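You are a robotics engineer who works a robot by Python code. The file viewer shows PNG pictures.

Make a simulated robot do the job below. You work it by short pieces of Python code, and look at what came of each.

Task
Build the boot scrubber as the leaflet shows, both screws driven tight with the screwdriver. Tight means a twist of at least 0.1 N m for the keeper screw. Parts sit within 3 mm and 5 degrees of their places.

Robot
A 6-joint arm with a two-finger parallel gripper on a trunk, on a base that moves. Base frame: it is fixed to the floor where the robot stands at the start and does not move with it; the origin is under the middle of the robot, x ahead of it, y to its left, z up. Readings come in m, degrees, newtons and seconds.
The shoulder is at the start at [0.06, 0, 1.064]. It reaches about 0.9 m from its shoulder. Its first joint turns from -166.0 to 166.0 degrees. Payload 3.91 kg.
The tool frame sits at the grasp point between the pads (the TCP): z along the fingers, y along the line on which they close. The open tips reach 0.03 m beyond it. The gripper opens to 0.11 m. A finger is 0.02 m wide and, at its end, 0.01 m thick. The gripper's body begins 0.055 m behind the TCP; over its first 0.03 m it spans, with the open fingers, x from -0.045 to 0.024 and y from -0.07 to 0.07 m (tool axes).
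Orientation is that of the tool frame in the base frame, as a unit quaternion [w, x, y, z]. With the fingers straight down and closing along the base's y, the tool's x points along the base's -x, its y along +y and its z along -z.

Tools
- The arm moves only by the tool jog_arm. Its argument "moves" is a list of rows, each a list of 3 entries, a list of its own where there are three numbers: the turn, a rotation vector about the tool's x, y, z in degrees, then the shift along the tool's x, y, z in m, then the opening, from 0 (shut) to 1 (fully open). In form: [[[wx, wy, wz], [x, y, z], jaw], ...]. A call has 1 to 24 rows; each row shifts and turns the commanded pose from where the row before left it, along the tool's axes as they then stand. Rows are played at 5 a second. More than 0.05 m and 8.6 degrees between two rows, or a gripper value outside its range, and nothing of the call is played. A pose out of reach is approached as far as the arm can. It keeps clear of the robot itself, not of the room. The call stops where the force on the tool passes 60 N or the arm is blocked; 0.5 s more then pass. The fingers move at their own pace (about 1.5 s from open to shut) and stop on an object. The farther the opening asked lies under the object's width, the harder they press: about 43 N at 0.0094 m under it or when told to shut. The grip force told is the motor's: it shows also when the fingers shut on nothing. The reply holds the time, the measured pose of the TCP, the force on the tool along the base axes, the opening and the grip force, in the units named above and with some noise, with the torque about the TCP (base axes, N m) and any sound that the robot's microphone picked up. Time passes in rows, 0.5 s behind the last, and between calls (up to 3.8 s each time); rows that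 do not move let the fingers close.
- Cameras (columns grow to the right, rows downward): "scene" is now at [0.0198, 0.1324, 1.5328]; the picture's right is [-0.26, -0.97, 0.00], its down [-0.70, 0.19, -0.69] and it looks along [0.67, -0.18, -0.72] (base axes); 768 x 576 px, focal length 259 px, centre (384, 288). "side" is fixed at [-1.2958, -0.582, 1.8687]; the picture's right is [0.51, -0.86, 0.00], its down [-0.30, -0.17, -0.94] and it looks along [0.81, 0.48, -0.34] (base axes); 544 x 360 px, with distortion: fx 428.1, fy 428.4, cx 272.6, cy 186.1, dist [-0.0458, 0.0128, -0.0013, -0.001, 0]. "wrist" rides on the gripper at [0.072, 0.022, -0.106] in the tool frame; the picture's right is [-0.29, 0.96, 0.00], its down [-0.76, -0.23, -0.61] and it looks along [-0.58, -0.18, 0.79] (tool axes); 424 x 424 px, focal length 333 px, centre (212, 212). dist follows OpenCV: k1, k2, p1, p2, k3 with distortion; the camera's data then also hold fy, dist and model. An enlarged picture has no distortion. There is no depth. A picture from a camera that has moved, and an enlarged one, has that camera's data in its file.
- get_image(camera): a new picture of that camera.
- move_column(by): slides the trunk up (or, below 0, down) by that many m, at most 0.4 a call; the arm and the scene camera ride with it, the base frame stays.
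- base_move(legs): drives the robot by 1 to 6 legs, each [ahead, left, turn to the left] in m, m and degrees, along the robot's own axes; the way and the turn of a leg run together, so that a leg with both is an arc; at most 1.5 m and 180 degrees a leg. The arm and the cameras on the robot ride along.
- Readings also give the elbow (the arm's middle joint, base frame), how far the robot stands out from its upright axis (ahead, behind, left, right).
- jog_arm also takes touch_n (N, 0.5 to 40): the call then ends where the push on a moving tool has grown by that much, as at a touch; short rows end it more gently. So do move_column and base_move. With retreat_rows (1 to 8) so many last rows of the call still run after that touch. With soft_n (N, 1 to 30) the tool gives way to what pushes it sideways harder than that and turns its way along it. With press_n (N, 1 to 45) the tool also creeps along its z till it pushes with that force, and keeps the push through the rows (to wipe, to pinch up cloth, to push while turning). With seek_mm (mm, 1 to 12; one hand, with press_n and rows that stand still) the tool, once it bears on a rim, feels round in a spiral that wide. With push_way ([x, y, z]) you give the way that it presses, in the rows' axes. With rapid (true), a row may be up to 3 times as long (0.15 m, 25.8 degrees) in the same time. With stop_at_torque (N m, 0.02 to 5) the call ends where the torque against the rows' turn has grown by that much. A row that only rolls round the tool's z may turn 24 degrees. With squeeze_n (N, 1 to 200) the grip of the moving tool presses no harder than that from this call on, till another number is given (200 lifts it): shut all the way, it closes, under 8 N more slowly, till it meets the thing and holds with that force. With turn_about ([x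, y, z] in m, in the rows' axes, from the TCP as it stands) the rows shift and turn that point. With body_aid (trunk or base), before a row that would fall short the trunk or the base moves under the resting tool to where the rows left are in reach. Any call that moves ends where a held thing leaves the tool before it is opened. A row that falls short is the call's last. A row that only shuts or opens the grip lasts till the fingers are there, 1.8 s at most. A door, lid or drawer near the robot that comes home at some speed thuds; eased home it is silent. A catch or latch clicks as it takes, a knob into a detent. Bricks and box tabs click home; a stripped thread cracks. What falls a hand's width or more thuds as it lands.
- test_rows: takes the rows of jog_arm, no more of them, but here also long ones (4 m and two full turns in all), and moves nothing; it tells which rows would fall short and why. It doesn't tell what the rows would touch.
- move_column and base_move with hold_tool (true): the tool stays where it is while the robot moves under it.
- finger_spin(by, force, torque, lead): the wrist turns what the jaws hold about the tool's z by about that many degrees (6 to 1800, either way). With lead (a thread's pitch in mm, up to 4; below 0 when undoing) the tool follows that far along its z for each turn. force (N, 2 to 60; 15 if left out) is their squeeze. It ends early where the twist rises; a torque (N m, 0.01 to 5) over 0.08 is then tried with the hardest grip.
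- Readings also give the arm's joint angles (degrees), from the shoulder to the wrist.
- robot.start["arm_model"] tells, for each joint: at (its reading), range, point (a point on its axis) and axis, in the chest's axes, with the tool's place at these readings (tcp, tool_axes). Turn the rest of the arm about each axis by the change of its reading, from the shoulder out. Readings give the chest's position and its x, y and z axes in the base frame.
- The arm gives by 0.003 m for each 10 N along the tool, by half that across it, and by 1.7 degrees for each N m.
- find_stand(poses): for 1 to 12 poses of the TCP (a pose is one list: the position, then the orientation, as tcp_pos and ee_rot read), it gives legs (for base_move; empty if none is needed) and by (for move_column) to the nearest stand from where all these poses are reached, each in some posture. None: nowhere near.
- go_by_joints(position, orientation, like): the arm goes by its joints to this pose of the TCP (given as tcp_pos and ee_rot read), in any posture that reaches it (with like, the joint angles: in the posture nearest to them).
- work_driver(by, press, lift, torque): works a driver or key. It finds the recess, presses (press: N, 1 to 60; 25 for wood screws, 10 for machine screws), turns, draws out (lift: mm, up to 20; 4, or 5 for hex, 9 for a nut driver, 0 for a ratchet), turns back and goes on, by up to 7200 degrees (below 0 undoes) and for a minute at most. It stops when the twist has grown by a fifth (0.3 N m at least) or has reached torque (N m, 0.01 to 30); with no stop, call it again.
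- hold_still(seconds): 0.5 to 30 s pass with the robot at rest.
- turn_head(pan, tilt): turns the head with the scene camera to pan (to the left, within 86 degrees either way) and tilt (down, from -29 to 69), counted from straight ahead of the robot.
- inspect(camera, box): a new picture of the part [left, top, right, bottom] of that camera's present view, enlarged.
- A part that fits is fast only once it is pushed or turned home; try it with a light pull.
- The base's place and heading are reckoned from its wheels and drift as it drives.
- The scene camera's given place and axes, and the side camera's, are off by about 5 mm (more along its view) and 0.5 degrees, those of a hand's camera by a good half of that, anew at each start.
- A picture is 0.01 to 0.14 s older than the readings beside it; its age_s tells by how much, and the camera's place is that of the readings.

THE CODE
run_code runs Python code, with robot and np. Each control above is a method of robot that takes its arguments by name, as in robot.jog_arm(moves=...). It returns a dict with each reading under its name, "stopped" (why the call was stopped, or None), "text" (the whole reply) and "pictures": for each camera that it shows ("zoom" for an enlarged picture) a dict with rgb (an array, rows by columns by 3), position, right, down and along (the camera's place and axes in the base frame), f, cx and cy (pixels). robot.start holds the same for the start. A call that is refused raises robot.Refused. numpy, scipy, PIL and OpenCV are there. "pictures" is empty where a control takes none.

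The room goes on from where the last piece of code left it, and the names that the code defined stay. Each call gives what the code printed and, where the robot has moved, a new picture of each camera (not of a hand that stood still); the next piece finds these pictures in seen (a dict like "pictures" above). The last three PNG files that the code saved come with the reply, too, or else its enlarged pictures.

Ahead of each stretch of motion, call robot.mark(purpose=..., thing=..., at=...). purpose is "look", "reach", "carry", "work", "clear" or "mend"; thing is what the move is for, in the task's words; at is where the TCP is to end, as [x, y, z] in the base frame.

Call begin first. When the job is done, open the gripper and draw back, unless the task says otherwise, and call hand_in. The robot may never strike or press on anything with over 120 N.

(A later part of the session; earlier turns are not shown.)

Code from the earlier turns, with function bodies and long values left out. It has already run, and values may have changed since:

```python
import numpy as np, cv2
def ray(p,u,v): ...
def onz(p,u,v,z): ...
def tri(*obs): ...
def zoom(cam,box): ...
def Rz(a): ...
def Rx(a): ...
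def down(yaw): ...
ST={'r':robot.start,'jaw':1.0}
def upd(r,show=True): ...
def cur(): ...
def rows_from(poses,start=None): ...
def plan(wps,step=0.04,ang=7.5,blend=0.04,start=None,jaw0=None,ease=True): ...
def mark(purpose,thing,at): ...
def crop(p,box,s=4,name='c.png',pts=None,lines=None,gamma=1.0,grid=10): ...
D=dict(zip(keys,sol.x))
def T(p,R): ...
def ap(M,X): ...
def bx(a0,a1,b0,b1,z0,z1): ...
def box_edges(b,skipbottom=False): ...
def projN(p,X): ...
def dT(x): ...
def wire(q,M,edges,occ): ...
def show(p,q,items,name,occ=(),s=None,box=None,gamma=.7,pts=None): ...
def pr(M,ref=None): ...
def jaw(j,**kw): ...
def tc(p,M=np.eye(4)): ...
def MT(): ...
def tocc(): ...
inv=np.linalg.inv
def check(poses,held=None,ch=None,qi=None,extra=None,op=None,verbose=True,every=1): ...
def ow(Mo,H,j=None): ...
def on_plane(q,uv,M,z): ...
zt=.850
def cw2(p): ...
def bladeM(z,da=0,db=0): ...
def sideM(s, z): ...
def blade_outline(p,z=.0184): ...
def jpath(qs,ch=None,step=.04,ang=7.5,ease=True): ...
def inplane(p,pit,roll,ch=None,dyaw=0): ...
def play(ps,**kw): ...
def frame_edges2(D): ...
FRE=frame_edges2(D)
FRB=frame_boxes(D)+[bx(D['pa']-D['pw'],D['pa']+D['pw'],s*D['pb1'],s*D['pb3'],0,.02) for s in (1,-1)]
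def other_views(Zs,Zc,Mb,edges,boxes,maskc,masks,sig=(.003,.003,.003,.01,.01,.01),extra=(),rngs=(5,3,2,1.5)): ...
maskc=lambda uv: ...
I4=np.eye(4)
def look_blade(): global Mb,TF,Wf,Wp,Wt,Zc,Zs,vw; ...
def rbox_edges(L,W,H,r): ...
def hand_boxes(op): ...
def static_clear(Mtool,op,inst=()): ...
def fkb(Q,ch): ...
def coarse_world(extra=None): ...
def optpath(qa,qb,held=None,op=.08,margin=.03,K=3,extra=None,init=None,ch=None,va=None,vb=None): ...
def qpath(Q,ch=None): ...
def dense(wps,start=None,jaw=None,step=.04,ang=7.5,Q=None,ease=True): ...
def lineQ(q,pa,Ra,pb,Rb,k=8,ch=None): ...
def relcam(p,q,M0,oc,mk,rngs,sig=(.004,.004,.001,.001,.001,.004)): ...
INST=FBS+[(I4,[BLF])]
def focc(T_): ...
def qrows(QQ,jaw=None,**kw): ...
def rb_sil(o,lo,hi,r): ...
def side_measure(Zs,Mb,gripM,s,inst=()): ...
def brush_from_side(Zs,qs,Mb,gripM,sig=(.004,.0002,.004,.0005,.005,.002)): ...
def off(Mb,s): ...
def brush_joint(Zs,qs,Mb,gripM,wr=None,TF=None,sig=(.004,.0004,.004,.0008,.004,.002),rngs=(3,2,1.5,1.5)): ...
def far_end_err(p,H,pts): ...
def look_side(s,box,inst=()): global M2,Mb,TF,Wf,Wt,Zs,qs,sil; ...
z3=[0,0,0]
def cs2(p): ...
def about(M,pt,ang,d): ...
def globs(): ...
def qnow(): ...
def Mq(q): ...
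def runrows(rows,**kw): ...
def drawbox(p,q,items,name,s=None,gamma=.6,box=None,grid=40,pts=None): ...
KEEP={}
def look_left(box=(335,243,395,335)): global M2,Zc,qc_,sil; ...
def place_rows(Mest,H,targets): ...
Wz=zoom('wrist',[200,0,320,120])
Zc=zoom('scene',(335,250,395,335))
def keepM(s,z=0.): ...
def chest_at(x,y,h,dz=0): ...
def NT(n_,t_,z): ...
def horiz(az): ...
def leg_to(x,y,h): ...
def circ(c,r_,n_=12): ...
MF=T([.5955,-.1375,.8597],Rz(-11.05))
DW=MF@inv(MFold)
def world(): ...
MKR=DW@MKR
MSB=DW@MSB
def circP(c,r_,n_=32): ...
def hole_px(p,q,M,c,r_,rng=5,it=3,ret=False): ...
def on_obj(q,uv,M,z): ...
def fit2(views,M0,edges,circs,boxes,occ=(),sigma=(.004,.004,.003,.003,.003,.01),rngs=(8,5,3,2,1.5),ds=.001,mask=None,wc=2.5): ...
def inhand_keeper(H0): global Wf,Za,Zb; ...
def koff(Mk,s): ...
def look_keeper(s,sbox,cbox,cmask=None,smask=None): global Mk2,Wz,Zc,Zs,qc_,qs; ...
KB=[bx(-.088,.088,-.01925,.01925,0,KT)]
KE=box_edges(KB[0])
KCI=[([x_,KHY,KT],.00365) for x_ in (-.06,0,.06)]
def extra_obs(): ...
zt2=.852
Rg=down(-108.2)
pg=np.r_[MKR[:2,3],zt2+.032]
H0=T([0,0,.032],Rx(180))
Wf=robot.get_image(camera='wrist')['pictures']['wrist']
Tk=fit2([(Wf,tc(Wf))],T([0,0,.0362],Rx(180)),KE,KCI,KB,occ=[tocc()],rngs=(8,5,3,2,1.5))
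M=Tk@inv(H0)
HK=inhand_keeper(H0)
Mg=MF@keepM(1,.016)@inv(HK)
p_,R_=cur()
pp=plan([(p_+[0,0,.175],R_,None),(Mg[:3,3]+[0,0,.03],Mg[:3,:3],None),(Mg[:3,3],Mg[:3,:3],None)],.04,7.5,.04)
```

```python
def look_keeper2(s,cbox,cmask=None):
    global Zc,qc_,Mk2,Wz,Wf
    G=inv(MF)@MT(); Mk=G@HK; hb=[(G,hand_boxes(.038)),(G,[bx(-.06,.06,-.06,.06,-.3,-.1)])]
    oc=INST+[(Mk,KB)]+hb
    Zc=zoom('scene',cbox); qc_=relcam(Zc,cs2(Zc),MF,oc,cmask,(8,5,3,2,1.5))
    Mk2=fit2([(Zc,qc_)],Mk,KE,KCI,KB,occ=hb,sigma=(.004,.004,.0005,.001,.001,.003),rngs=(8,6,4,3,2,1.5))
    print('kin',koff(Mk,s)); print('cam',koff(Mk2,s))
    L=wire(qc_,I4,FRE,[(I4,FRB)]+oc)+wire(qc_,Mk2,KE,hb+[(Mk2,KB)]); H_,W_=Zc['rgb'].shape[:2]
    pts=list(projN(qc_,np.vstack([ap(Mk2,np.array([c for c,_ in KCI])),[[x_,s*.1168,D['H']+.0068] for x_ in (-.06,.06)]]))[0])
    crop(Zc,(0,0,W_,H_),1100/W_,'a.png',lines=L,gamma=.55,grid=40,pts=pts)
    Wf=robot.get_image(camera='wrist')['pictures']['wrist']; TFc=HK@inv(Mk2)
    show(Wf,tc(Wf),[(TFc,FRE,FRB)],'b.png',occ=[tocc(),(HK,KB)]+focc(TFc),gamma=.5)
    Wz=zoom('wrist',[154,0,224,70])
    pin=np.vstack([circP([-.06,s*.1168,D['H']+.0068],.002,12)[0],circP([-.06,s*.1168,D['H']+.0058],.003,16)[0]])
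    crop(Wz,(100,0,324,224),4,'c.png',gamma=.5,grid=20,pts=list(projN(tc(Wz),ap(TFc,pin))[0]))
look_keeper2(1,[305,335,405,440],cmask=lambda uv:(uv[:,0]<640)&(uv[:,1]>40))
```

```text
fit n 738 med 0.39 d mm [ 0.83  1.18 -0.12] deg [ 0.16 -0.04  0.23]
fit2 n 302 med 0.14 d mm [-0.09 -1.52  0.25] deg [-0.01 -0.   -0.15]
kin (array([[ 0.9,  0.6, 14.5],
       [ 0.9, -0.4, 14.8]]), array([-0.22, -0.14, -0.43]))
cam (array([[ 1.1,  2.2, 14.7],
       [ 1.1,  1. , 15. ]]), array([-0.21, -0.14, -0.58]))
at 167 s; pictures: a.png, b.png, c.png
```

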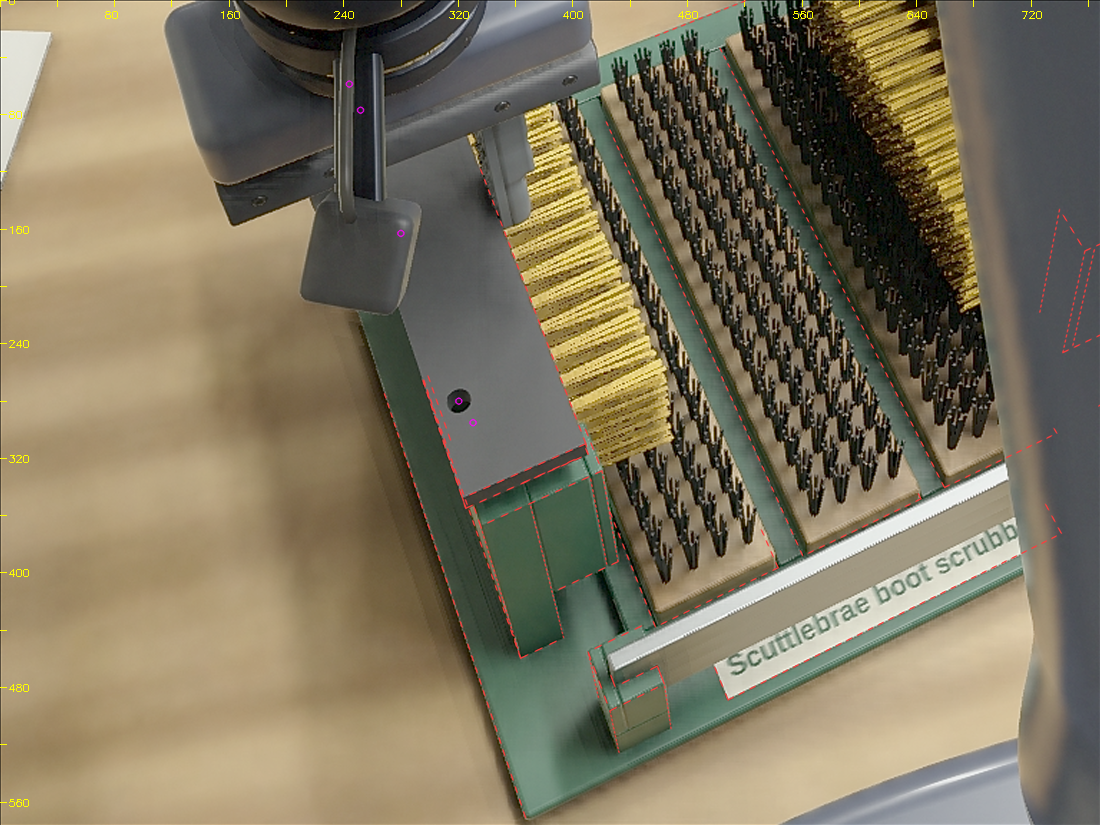

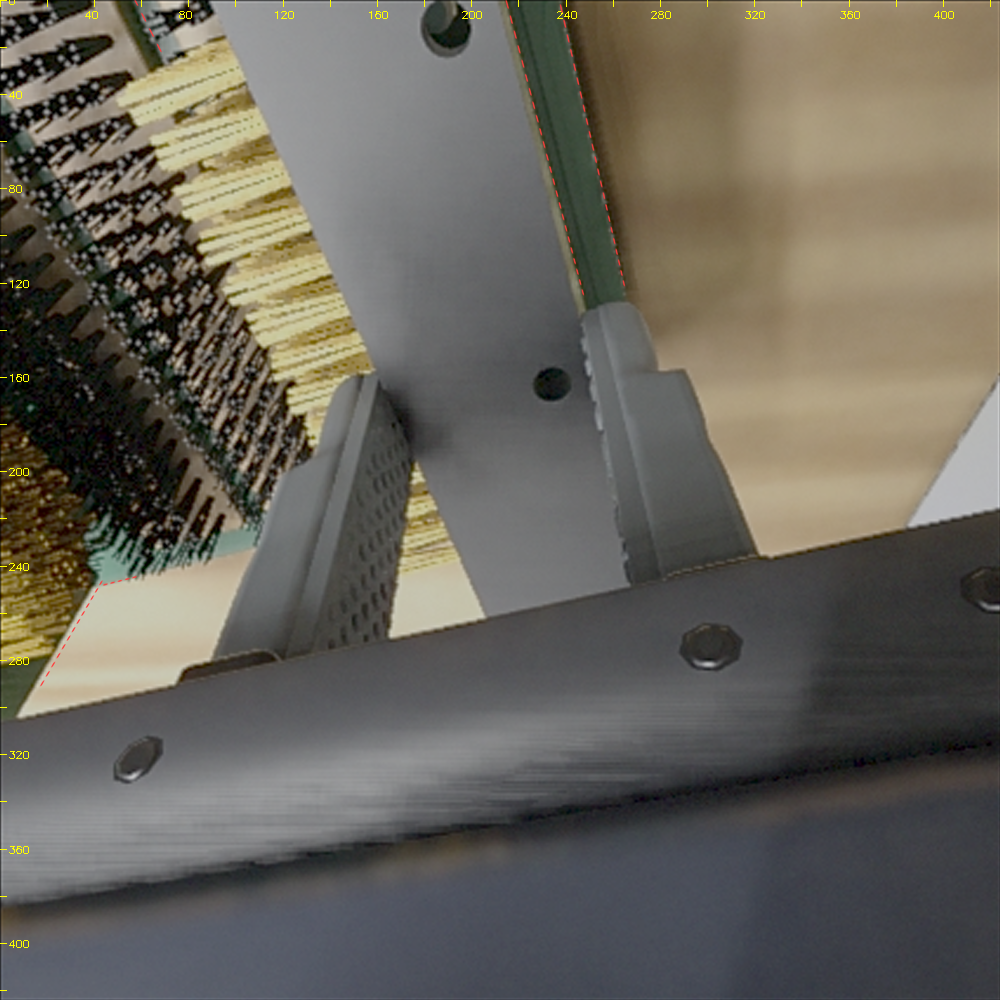

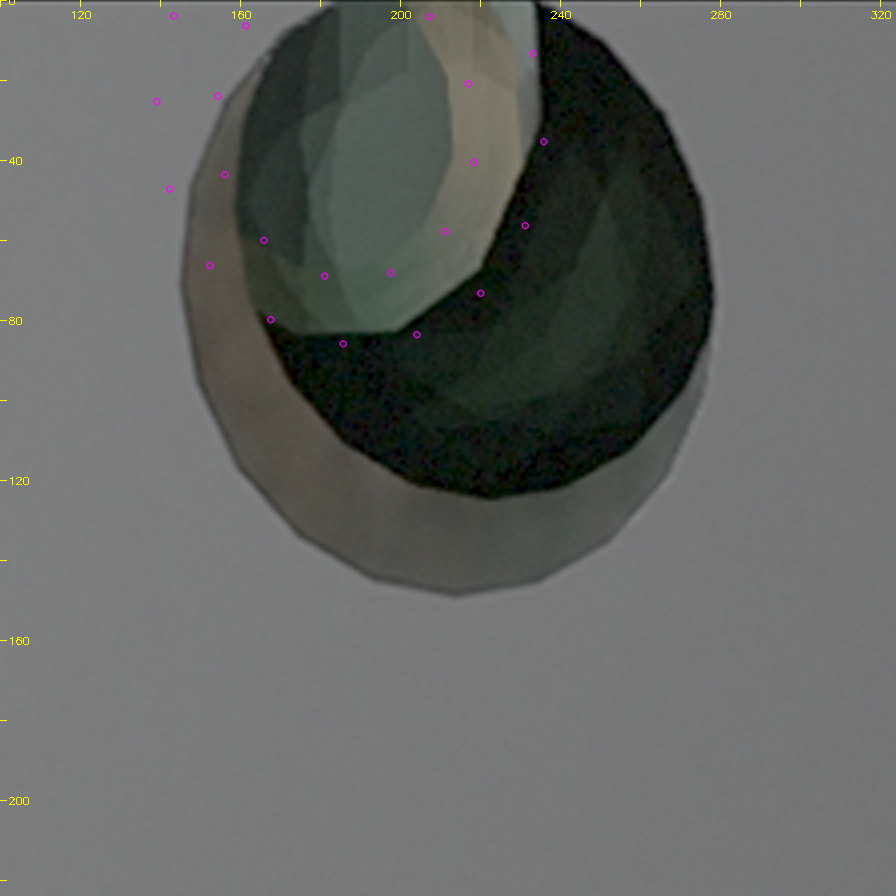

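```python
r=upd(robot.jog_arm(moves=place_rows(Mk2,HK,[keepM(1,z) for z in (.012,.009,.007,.005,.003,.001,-.001,-.0025)]),touch_n=6))
look_keeper2(1,[305,335,405,440],cmask=lambda uv:(uv[:,0]<640)&(uv[:,1]>40))
```

```text
t 168.7 tcp [0.6169, -0.035, 1.0159] rpy [  0.3   0.1 -10.4] F [1.1, 0.7, -0.8] T [0.01, -0.02, -0.08] open 0.0373 grip 43.1 stopped stopped in row 8: the force on the tool changed by as much as was asked; the commanded pose now lies on the row's line, as far along as the tool got
   J [-28.1, 25.4, 0.0, 111.0, 0.4, 43.5, 18.0] base [0.2247, -0.0605, -20.5] chest z 1.1435
   > joints allow a turn about the tool's z of: [150.0, -190.0]
   > stopped in row 8: the force on the tool changed by as much as was asked; the commanded pose now lies on the row's line, as far along as the tool got
fit n 731 med 0.5 d mm [ 0.85  0.85 -0.44] deg [0.17 0.03 0.05]
fit2 n 305 med 0.22 d mm [ 0.97 -0.39  0.23] deg [ 0.   -0.   -0.12]
kin (array([[ 0.6, -1.2,  2.3],
       [ 0.6, -0.2,  2. ]]), array([0.33, 0.14, 0.49]))
cam (array([[-0.3, -0.7,  2.5],
       [-0.3,  0.1,  2.2]]), array([0.33, 0.15, 0.37]))
at 169 s; pictures: scene, wrist, side, a.png, b.png, c.png
```

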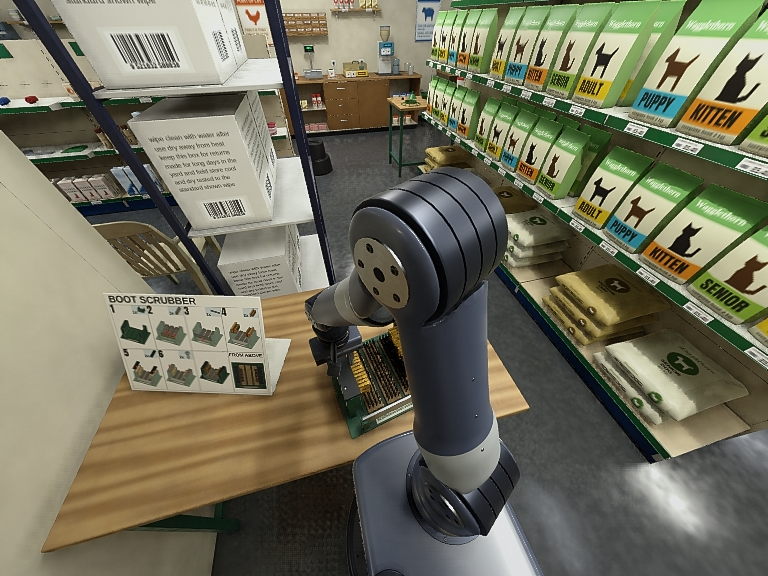

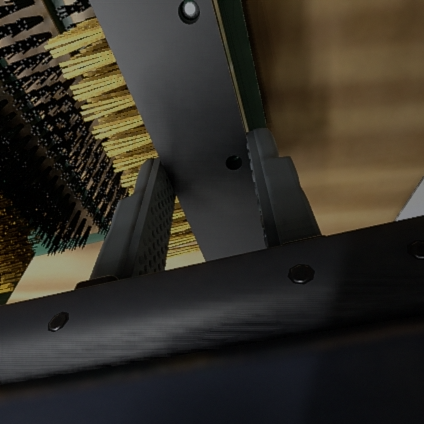

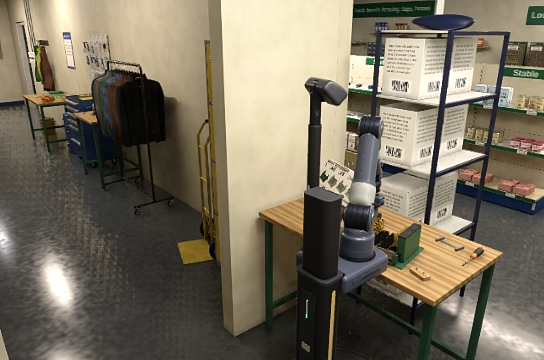

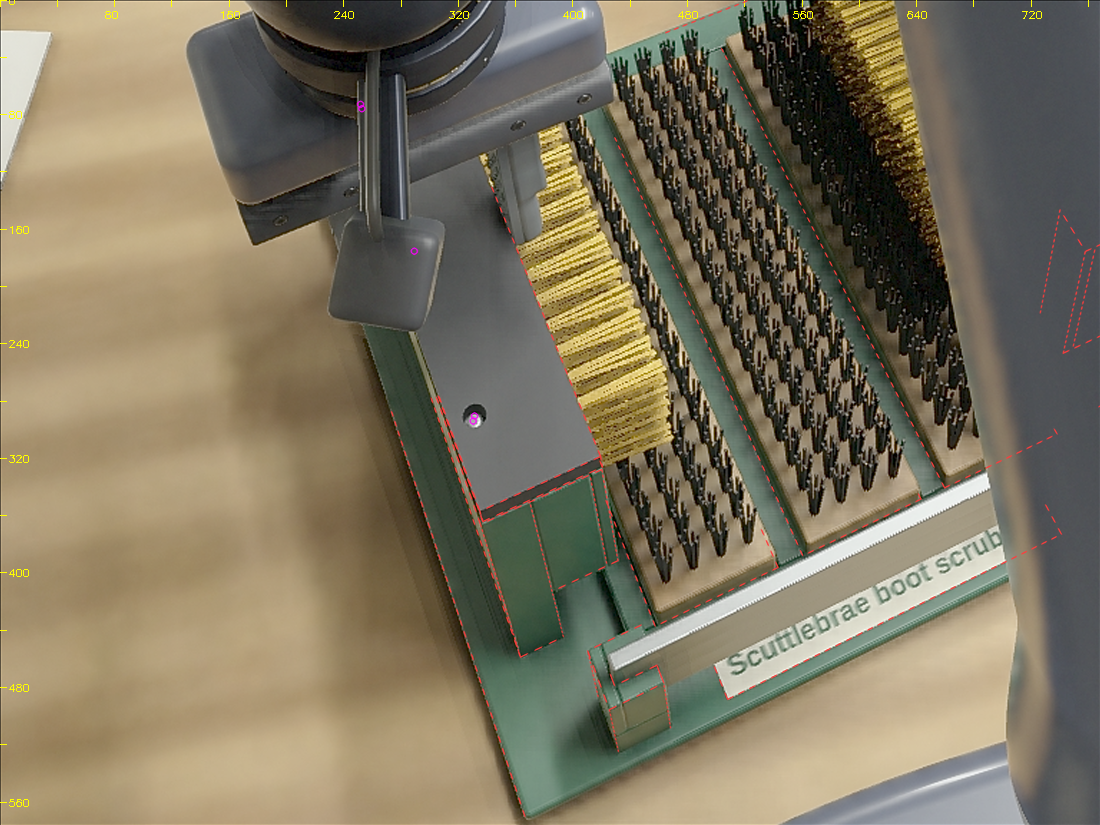

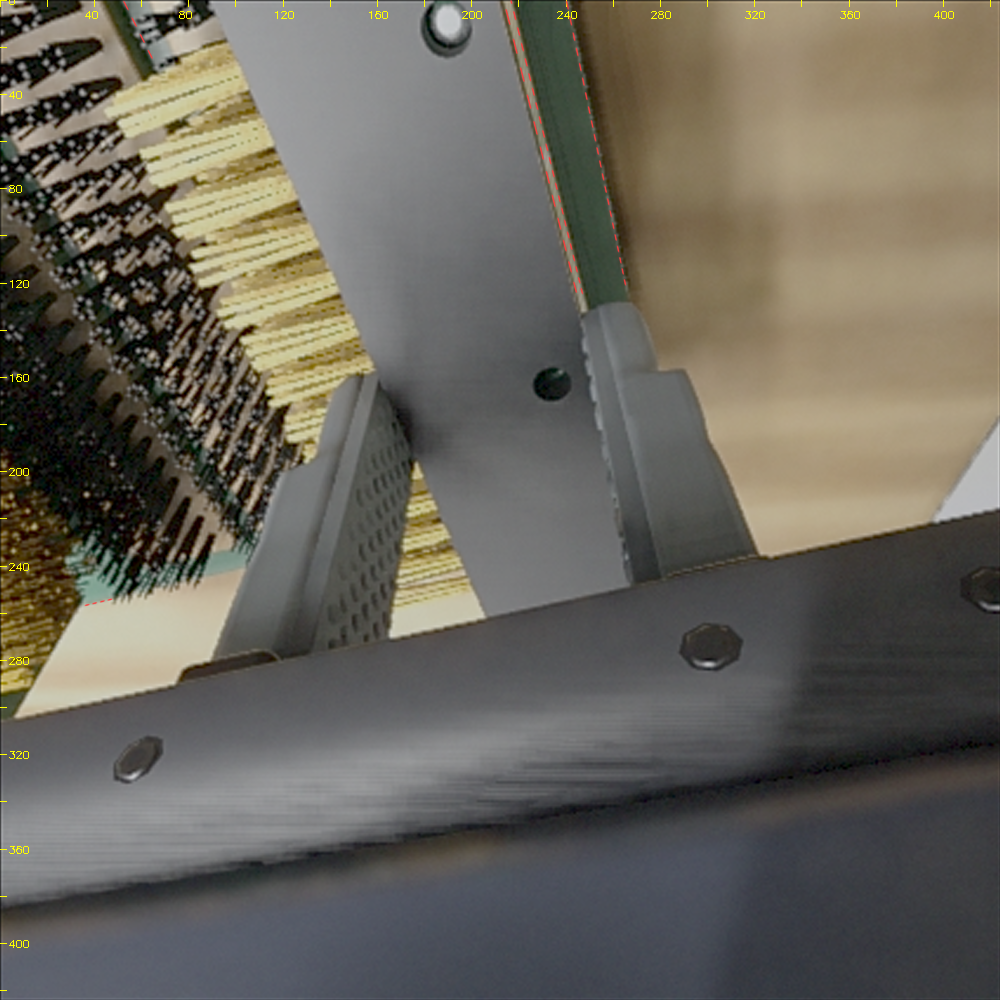

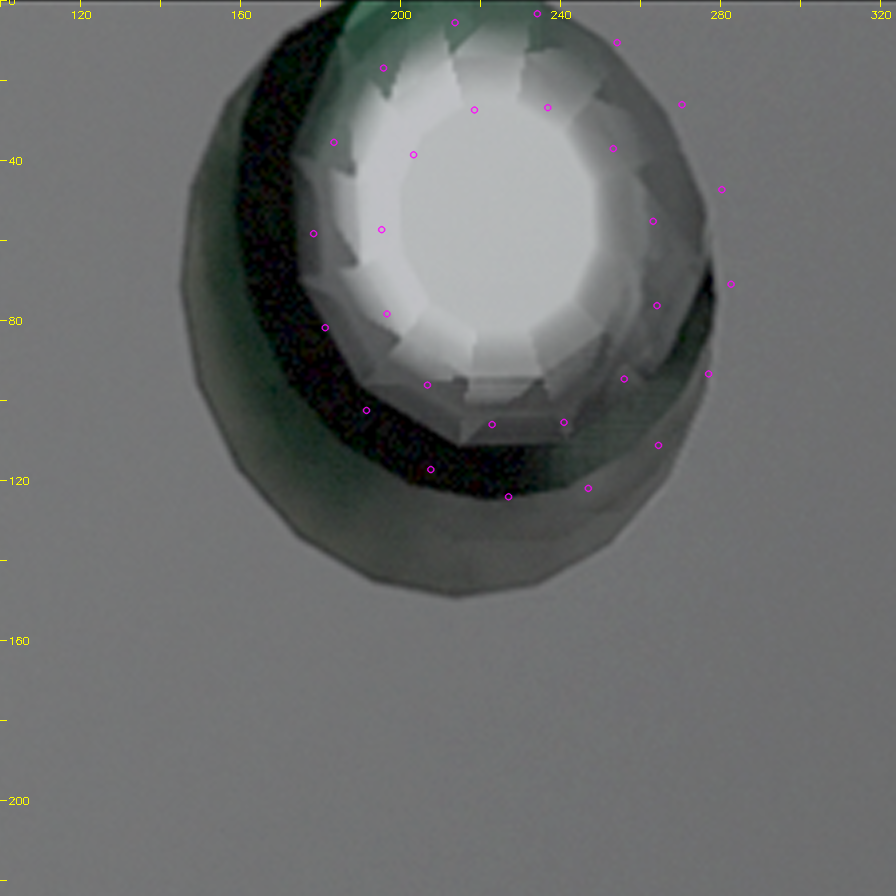

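```python
mark('clear','keeper',(cur()[0]+[0,0,.03]).round(3).tolist())
r=upd(robot.jog_arm(moves=[[z3,z3,.5]])); ST['jaw']=.5
INST.append((keepM(1),KB))
Zw=KEEP['SCw']; qw=tc(Zw); Mw=KEEP['SCw_M']
def cam_to(q,M):
    q2=dict(q); q2['position']=ap(M,q['position'])
    for k_ in ('right','down','along'): q2[k_]=M[:3,:3]@q[k_]
    return q2
qw=cam_to(qw,Mw)
crop(KEEP['SC'],(0,0,768,576),1.4,'a.png',gamma=.8,grid=40)
Zc=zoom('scene',[305,335,405,440])
crop(Zc,(150,100,550,400),2.5,'b.png',gamma=.55,grid=40)
```

```text
t 169.2 tcp [0.6165, -0.0363, 1.015] rpy [  0.2   0.1 -10.6] F [0.8, -0.2, -0.2] T [0.01, 0.0, 0.01] open 0.0556 grip 0.0 stopped None
   J [-28.0, 25.4, 0.0, 111.1, 0.4, 43.4, 17.8] base [0.2247, -0.0606, -20.5] chest z 1.1436
   > mean force: [-0.2, 0.43, -0.01]
   > joints allow a turn about the tool's z of: [150.0, -190.0]
at 169 s; pictures: scene, wrist, side, a.png, b.png
```

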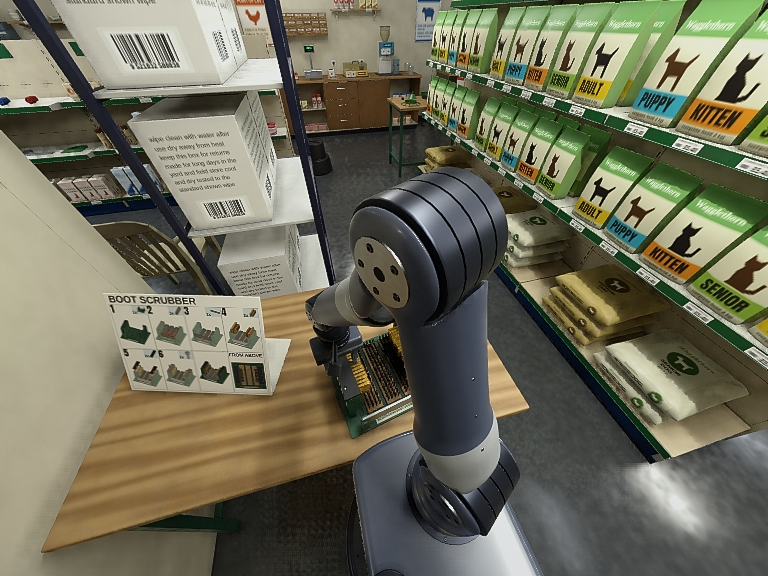

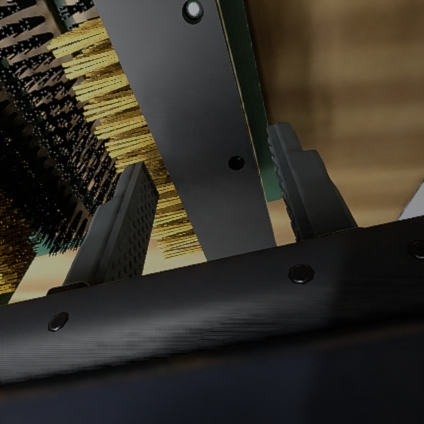

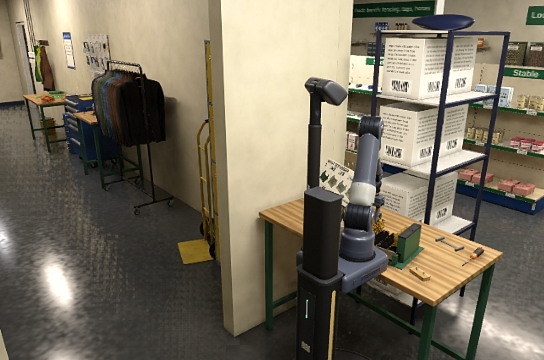

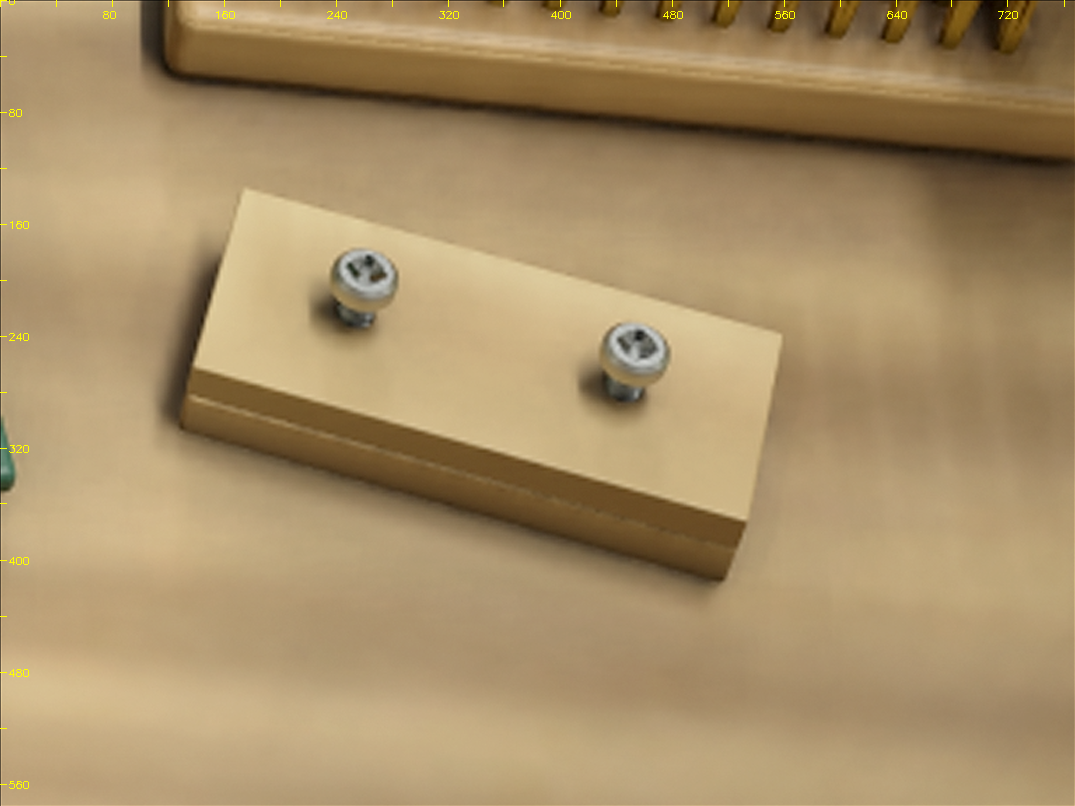

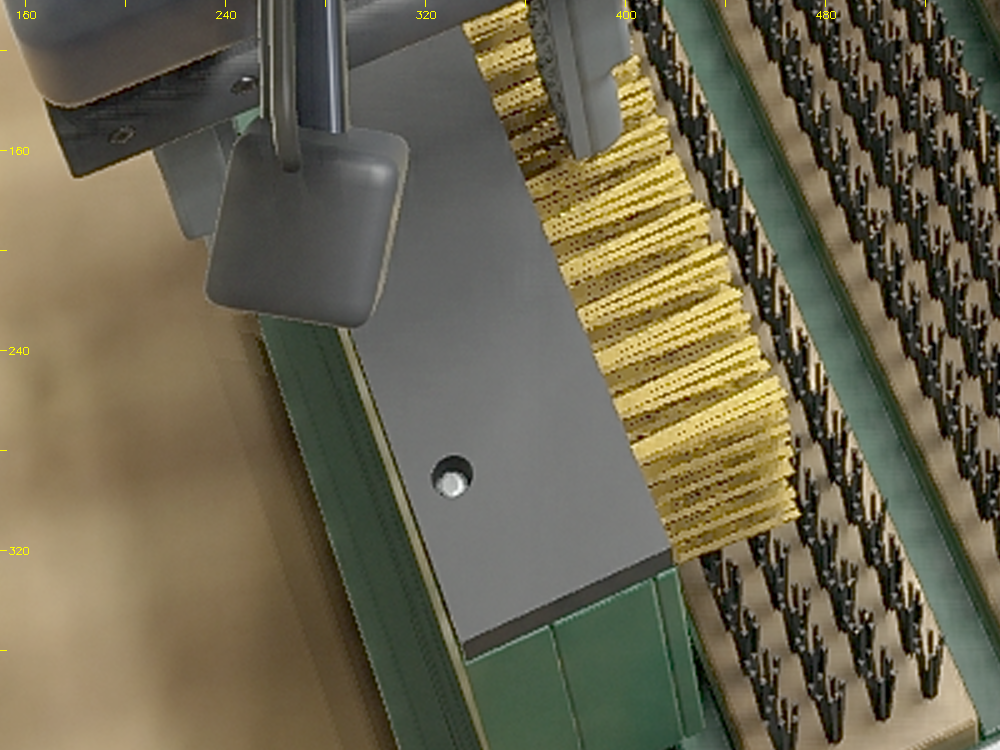

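```python
q=cs2(KEEP['SC'])
for nm,a_,b_ in [('h1',(262,191),(190,100)),('h2',(455,245),(100,313)),('b1',(254,224),(231,139)),('b2',(446,277),(150,350)),('c1',(174,134),(356,35)),('c2',(137,262),(182,59))]:
    X,e_=tri((q,*a_),(qw,*b_)); print(nm,X.round(4),e_,ap(DW,X).round(4))
X=tri((q,262,191),(qw,190,100))[0]
print('head dia',49/q['f']*((X-q['position'])@q['along']))
print('head dia w', 66/qw['f']*((X-qw['position'])@qw['along']))
print('shank', 27.5/q['f']*((X-q['position'])@q['along']))
print(onz(q,137,262,zt+.016),onz(q,129,305,zt))
```

```text
h1 [ 0.4457 -0.3078  0.8788] [0.0004, 0.0004] [ 0.4436 -0.3113  0.8788]
h2 [ 0.4197 -0.3432  0.879 ] [0.0003, 0.0003] [ 0.417  -0.3463  0.879 ]
b1 [ 0.4454 -0.3074  0.8674] [0.0001, 0.0001] [ 0.4434 -0.3109  0.8674]
b2 [ 0.4193 -0.3432  0.8673] [0.0002, 0.0002] [ 0.4167 -0.3463  0.8673]
c1 [ 0.4749 -0.3007  0.8671] [0.0, 0.0] [ 0.4729 -0.3046  0.8671]
c2 [ 0.4427 -0.2771  0.8672] [0.0001, 0.0001] [ 0.4411 -0.2806  0.8672]
head dia 0.011246484373018905
head dia w 0.011587870001491524
shank 0.006311802454245304
[ 0.4436 -0.2776  0.866 ] [ 0.443  -0.2778  0.85  ]
at 169 s; pictures: none, as the robot has not moved
```

```python
S1=np.array([.4436,-.3113,.880]); S2=np.array([.417,-.3463,.880])
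_eo2=extra_obs
def extra_obs():
    W=_eo2(); W['kL']=(MF@keepM(1),KB); W['screws']=(MSB,[bx(-.044,.044,-.02,.02,0,.017)]); return W
p_,R_=cur(); Rg=down(-11); pg=S1+[0,0,.0245]
mark('reach','screw',pg.round(3).tolist())
pp=plan([(p_+[0,0,.05],R_,.5),(np.r_[pg[:2],1.06],Rg,.25),(pg+[0,0,.02],Rg,.25)],.04,7.5,.05)
Q=check(pp+plan([(pg,Rg,.25)],start=pp[-1][:2]),extra=extra_obs())
r=play(pp)
Wf=robot.get_image(camera='wrist')['pictures']['wrist']
uv=projN(tc(Wf),ap(inv(MT()),np.array([S1,S2])))[0]; print(uv)
Wz=zoom('wrist',[int(uv[0,0])-40,int(uv[0,1])-40,int(uv[0,0])+40,int(uv[0,1])+40])
crop(Wz,(0,0,424,424),2.3,'a.png',gamma=.7,pts=list(projN(tc(Wz),ap(inv(MT()),np.array([S1,S1-[0,0,.0116]])))[0]))
```

```text
rows 15 ik err max 0.0 J min [-28.   8.   0. 110.   0.  17. -44.] max [ 34.  40.   0. 123.   0.  52.  18.] end [ 34.  40.   0. 123.   0.  17. -44.] maxstep 9.0
   {('hand', 'table'): (0.0245, 14), ('hand', 'frame'): (0.0191, 14), ('hand', 'screws'): (0.0075, 14), ('hand', 'inR'): (0.0368, 14), ('hand', 'inL'): (0.0277, 0), ('hand', 'kR'): (0.019, 14), ('hand', 'kL'): (0.016, 0), ('wrist', 'frame'): (0.0426, 14), ('wrist', 'kR'): (0.0391, 14)}
t 173.0 tcp [0.4447, -0.3112, 0.925] rpy [ -0.1  -0.5 -10.9] F [0.0, 0.1, -0.1] T [-0.01, 0.03, 0.01] open 0.0271 grip 0.0 stopped None
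   J [34.0, 36.1, 0.0, 123.4, 0.7, 20.2, -44.2] base [0.2247, -0.0605, -20.5] chest z 1.1434
   > joints allow a turn about the tool's z of: [210.0, -130.0]
[[208.8902 146.473 ]
 [118.93   133.0655]]
at 173 s; pictures: scene, wrist, side, a.png
```

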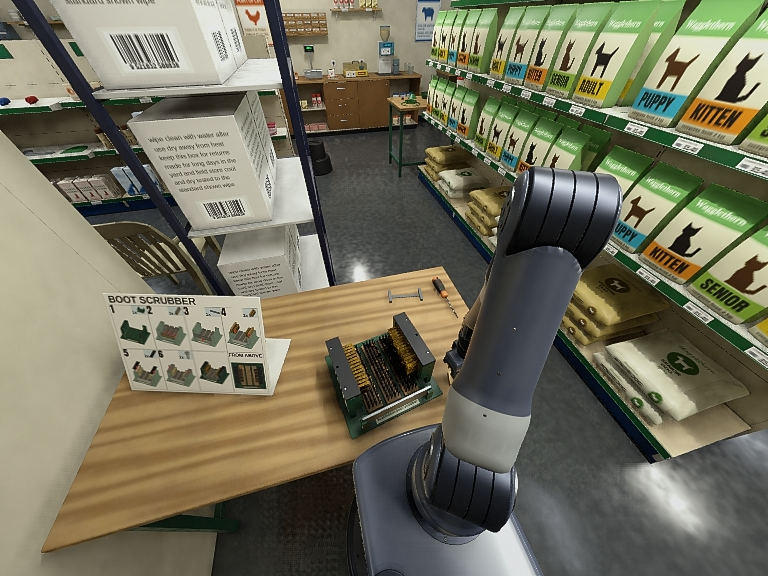

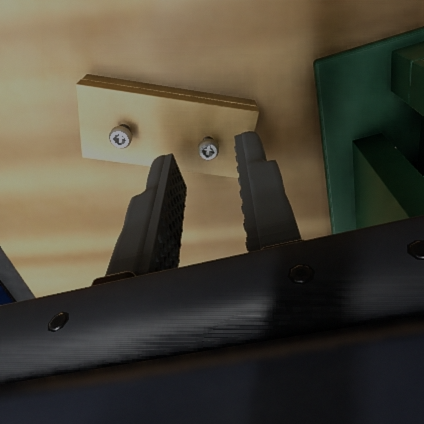

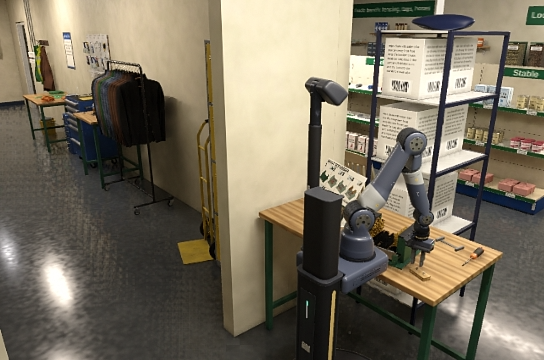

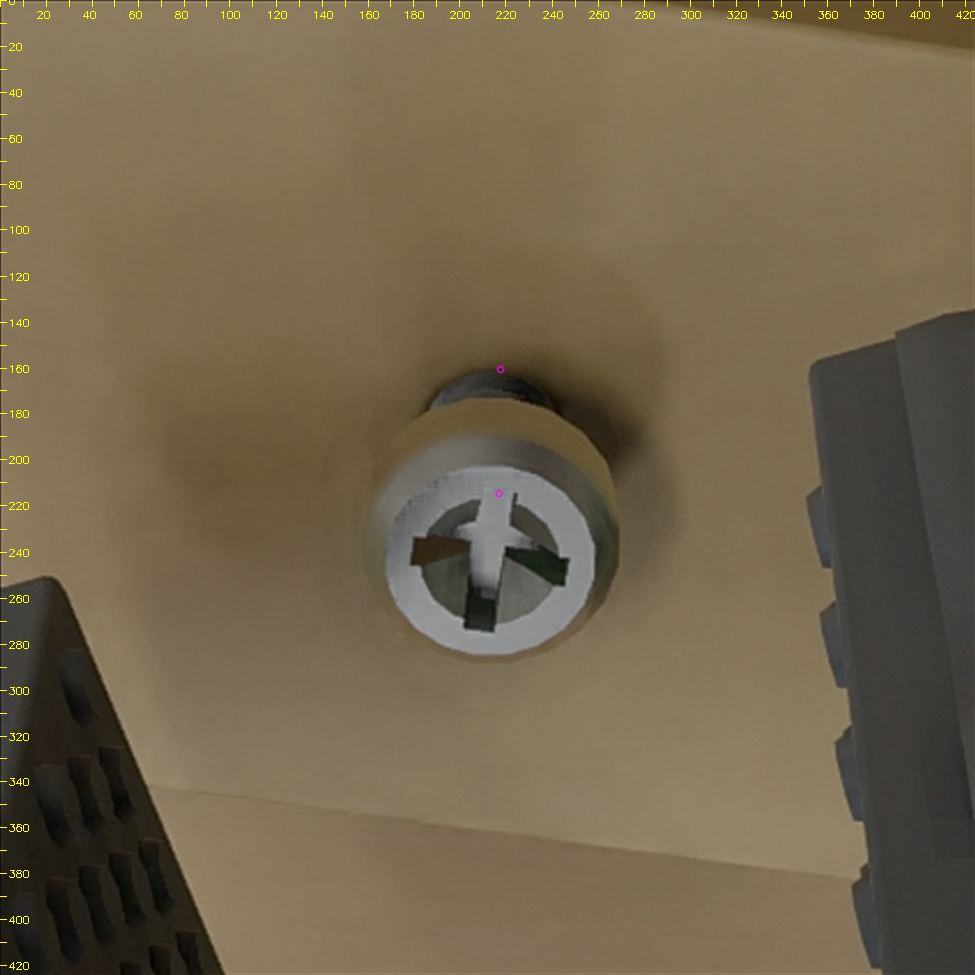

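```python
def tz(q,uv,z):
    o,d_=ray(q,*uv); return o+d_*(z-o[2])/d_[2]
Wz2=zoom('wrist',[80,98,160,178])
def head_px(Zx,P0,r_=.0046,rng=6):
    """centre of the flat top of a head (bright disc)"""
    Zi=dict(Zx); Zi['rgb']=255-Zx['rgb']; Zi={k:v for k,v in Zi.items() if k in ('rgb',)}
    return hole_px(Zi,tc(Zx),T(P0,np.eye(3)),[0,0,0],r_,rng=rng)
Pa=tz(tc(Wz),(213,243.5),.045); ca,da,_=head_px(Wz,Pa); print(ca,da)
crop(Wz2,(0,0,424,424),2.3,'a.png',gamma=.7)
Zs=zoom('side',[400,240,440,285])
```

```text
[212.8023 244.1479] 0.008616120865173464
at 173 s; pictures: a.png
```

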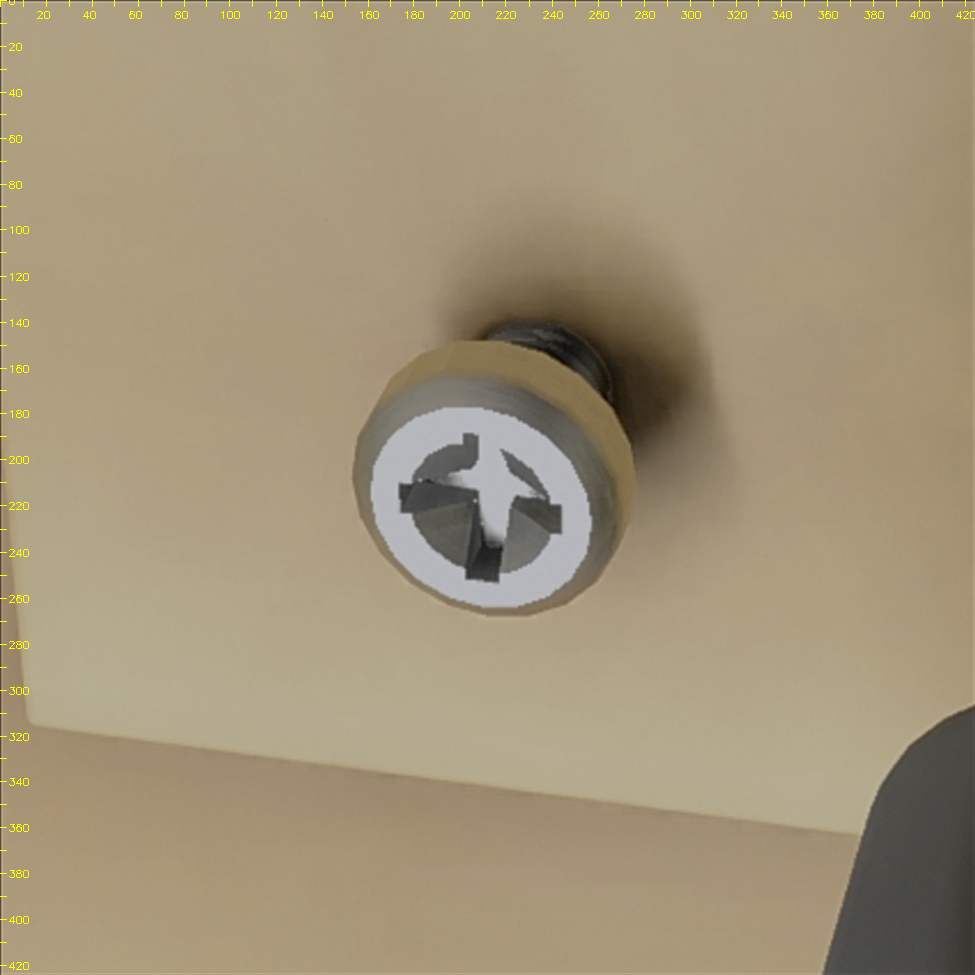

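```python
cb=(209.5,220.7)
Rl=MT()[:3,:3]
for z_ in (.042,.044,.046):
    A_=tz(tc(Wz),ca,z_); B_=tz(tc(Wz2),cb,z_+.0001); print(z_,A_.round(4),B_.round(4),np.linalg.norm(A_-B_).round(4))
BB=[bx(-.044,.044,-.02,.02,0,.0165)]
Tb=fit2([(Wf,tc(Wf))],inv(MT())@T([*(S1+S2)[:2]/2,.8515],Rz(53)),box_edges(BB[0]),[],BB,occ=[tocc()],sigma=(.004,.004,.004,.002,.002,.02),rngs=(8,5,3,2,1.5)); print(pr(Tb),pr(MT()@Tb),ap(Tb,[.022,0,.0165+.0116]))
drawbox(Wf,tc(Wf),[(Tb,box_edges(BB[0]))],'a.png')
crop(Zs,(150,100,400,358),4,'b.png',gamma=.7)
```

```text
0.042 [ 0.0001 -0.001   0.042 ] [ 0.0187 -0.0397  0.0421] 0.043
0.044 [-0.0009 -0.0014  0.044 ] [ 0.018  -0.0406  0.0441] 0.0436
0.046 [-0.0019 -0.0017  0.046 ] [ 0.0173 -0.0414  0.0461] 0.0441
fit2 n 296 med 0.13 d mm [-0.51 -3.56 -0.22] deg [0.05 0.01 0.3 ]
(array([  8.4, -21.9,  73.7]), array([-179.5 ,   -0.15,  115.8 ])) (array([ 432.8, -331.3,  851.3]), array([ 0.05,  0.01, 53.3 ])) [-0.0014 -0.0022  0.0456]
at 173 s; pictures: a.png, b.png
```

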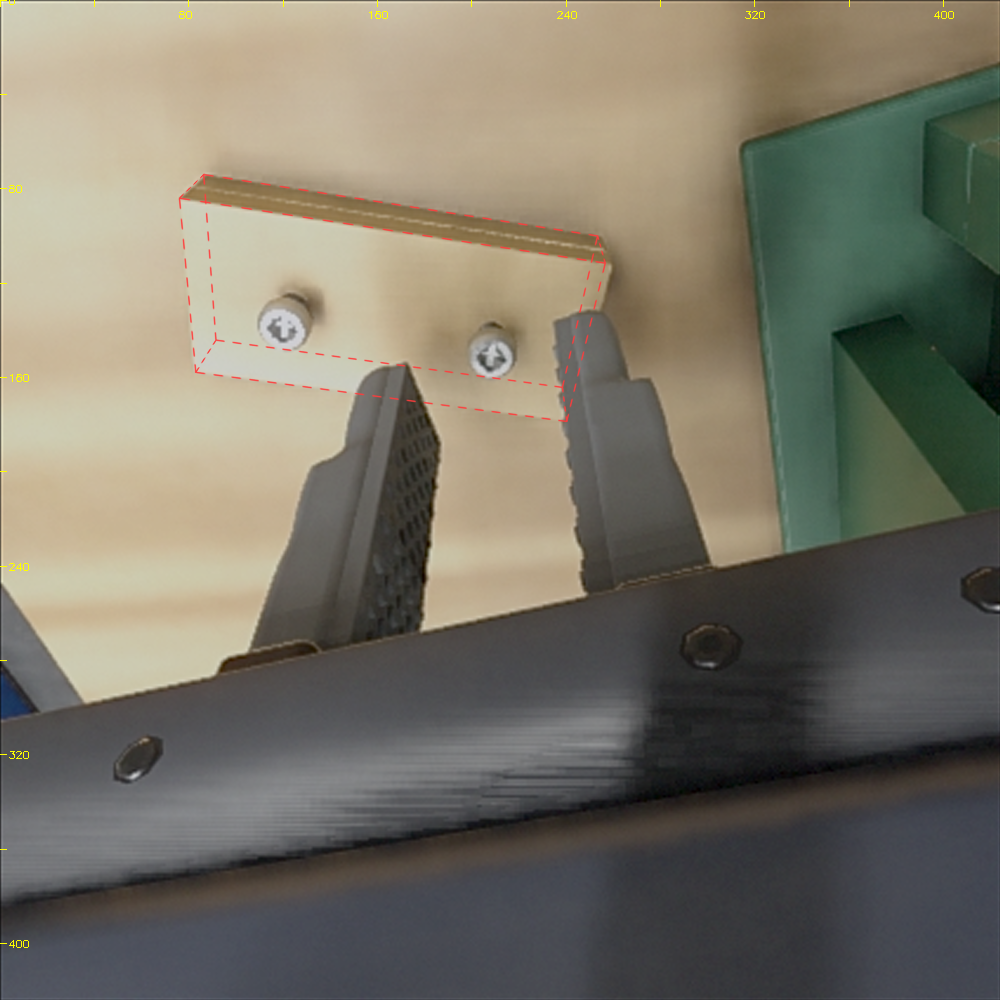

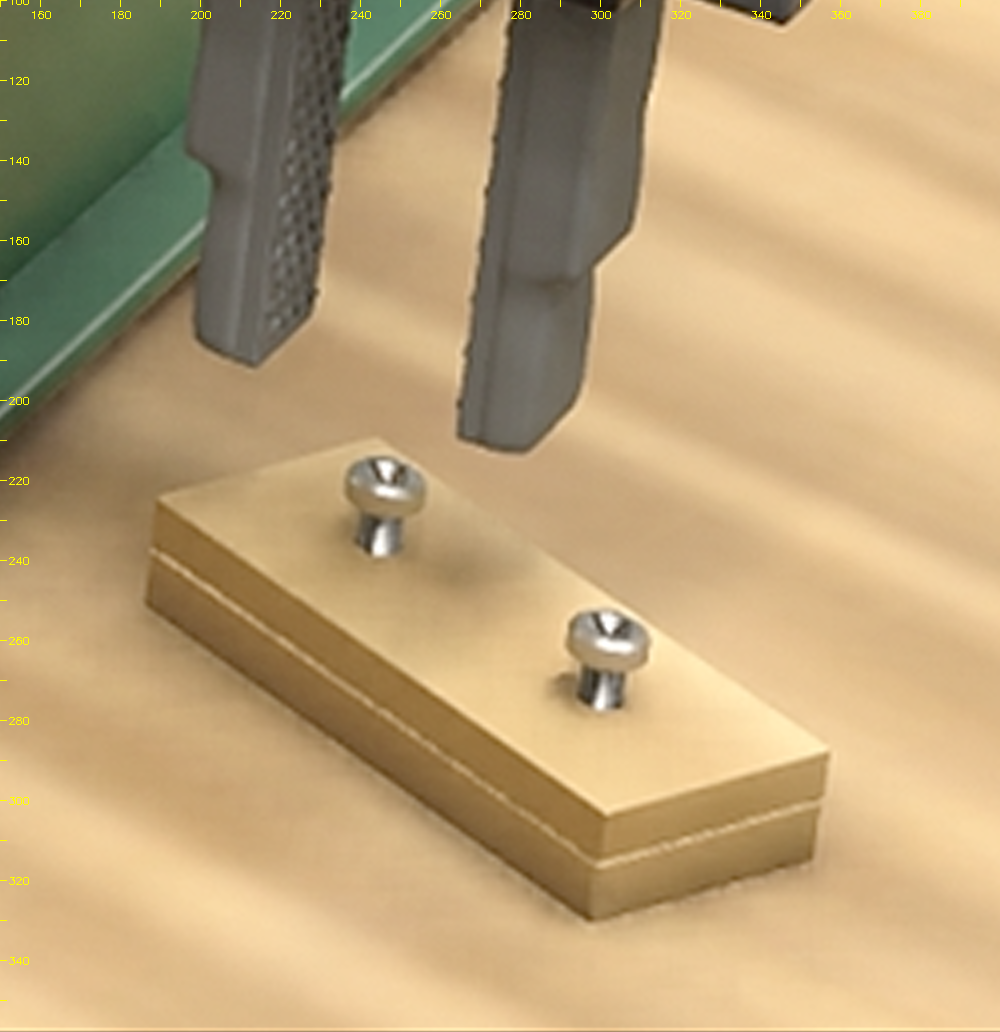

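```python
def level_to(Ptool,zgoal,Rw=None):
    """tool pose (in the present tool frame) that is level and has Ptool on its axis at zgoal"""
    Rn=MT()[:3,:3]; yaw=np.degrees(np.arctan2(-Rn[1,0],-Rn[0,0])); Rr=Rn.T@(down(yaw) if Rw is None else Rw)
    return T(np.array(Ptool)-Rr@[0,0,zgoal],Rr)
M=level_to([-.0016,-.0016,.0455],.0235); print(pr(M))
r=upd(robot.jog_arm(moves=rows_from([(M[:3,3]*[1,1,.55],M[:3,:3],.22),(M[:3,3]*[1,1,.88],M[:3,:3],.2),(M[:3,3],M[:3,:3],.2)],(np.zeros(3),np.eye(3))))); ST['jaw']=.2
def look_head(z_=.0235,name='a.png',P0=None):
    global Wz
    P0=np.array([0,0,z_]) if P0 is None else P0
    uv=projN(tc(Wf),np.array([P0]))[0][0]; u,v=int(uv[0]),int(uv[1])
    Wz=zoom('wrist',[u-40,v-45,u+40,v+35]); c,dia,_=head_px(Wz,P0,.00435,rng=14)
    P=tz(tc(Wz),c,z_); print('head',P.round(4),'dia',round(dia,5))
    crop(Wz,(0,0,424,424),2.3,name,gamma=.7,pts=[c]+list(projN(tc(Wz),np.array([P+[0,0,d_] for d_ in (.004,.0116,.019)]))[0])); return P
P=look_head()
Zs=zoom('side',[400,245,440,285]); crop(Zs,(150,100,400,358),4,'b.png',gamma=.7)
```

```text
(array([-1.8, -1.6, 22. ]), array([-0.07,  0.47, -0.  ]))
t 173.9 tcp [0.4464, -0.3133, 0.9045] rpy [  0.2   0.  -11. ] F [-0.6, -0.2, -0.4] T [-0.02, 0.04, -0.02] open 0.0216 grip 0.1 stopped None
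   J [34.0, 40.7, 0.0, 122.3, 0.2, 17.2, -43.7] base [0.2247, -0.0605, -20.5] chest z 1.1434
   > joints allow a turn about the tool's z of: [210.0, -130.0]
head [0.0001 0.0007 0.0235] dia 0.00862
at 174 s; pictures: scene, wrist, side, a.png, b.png
```

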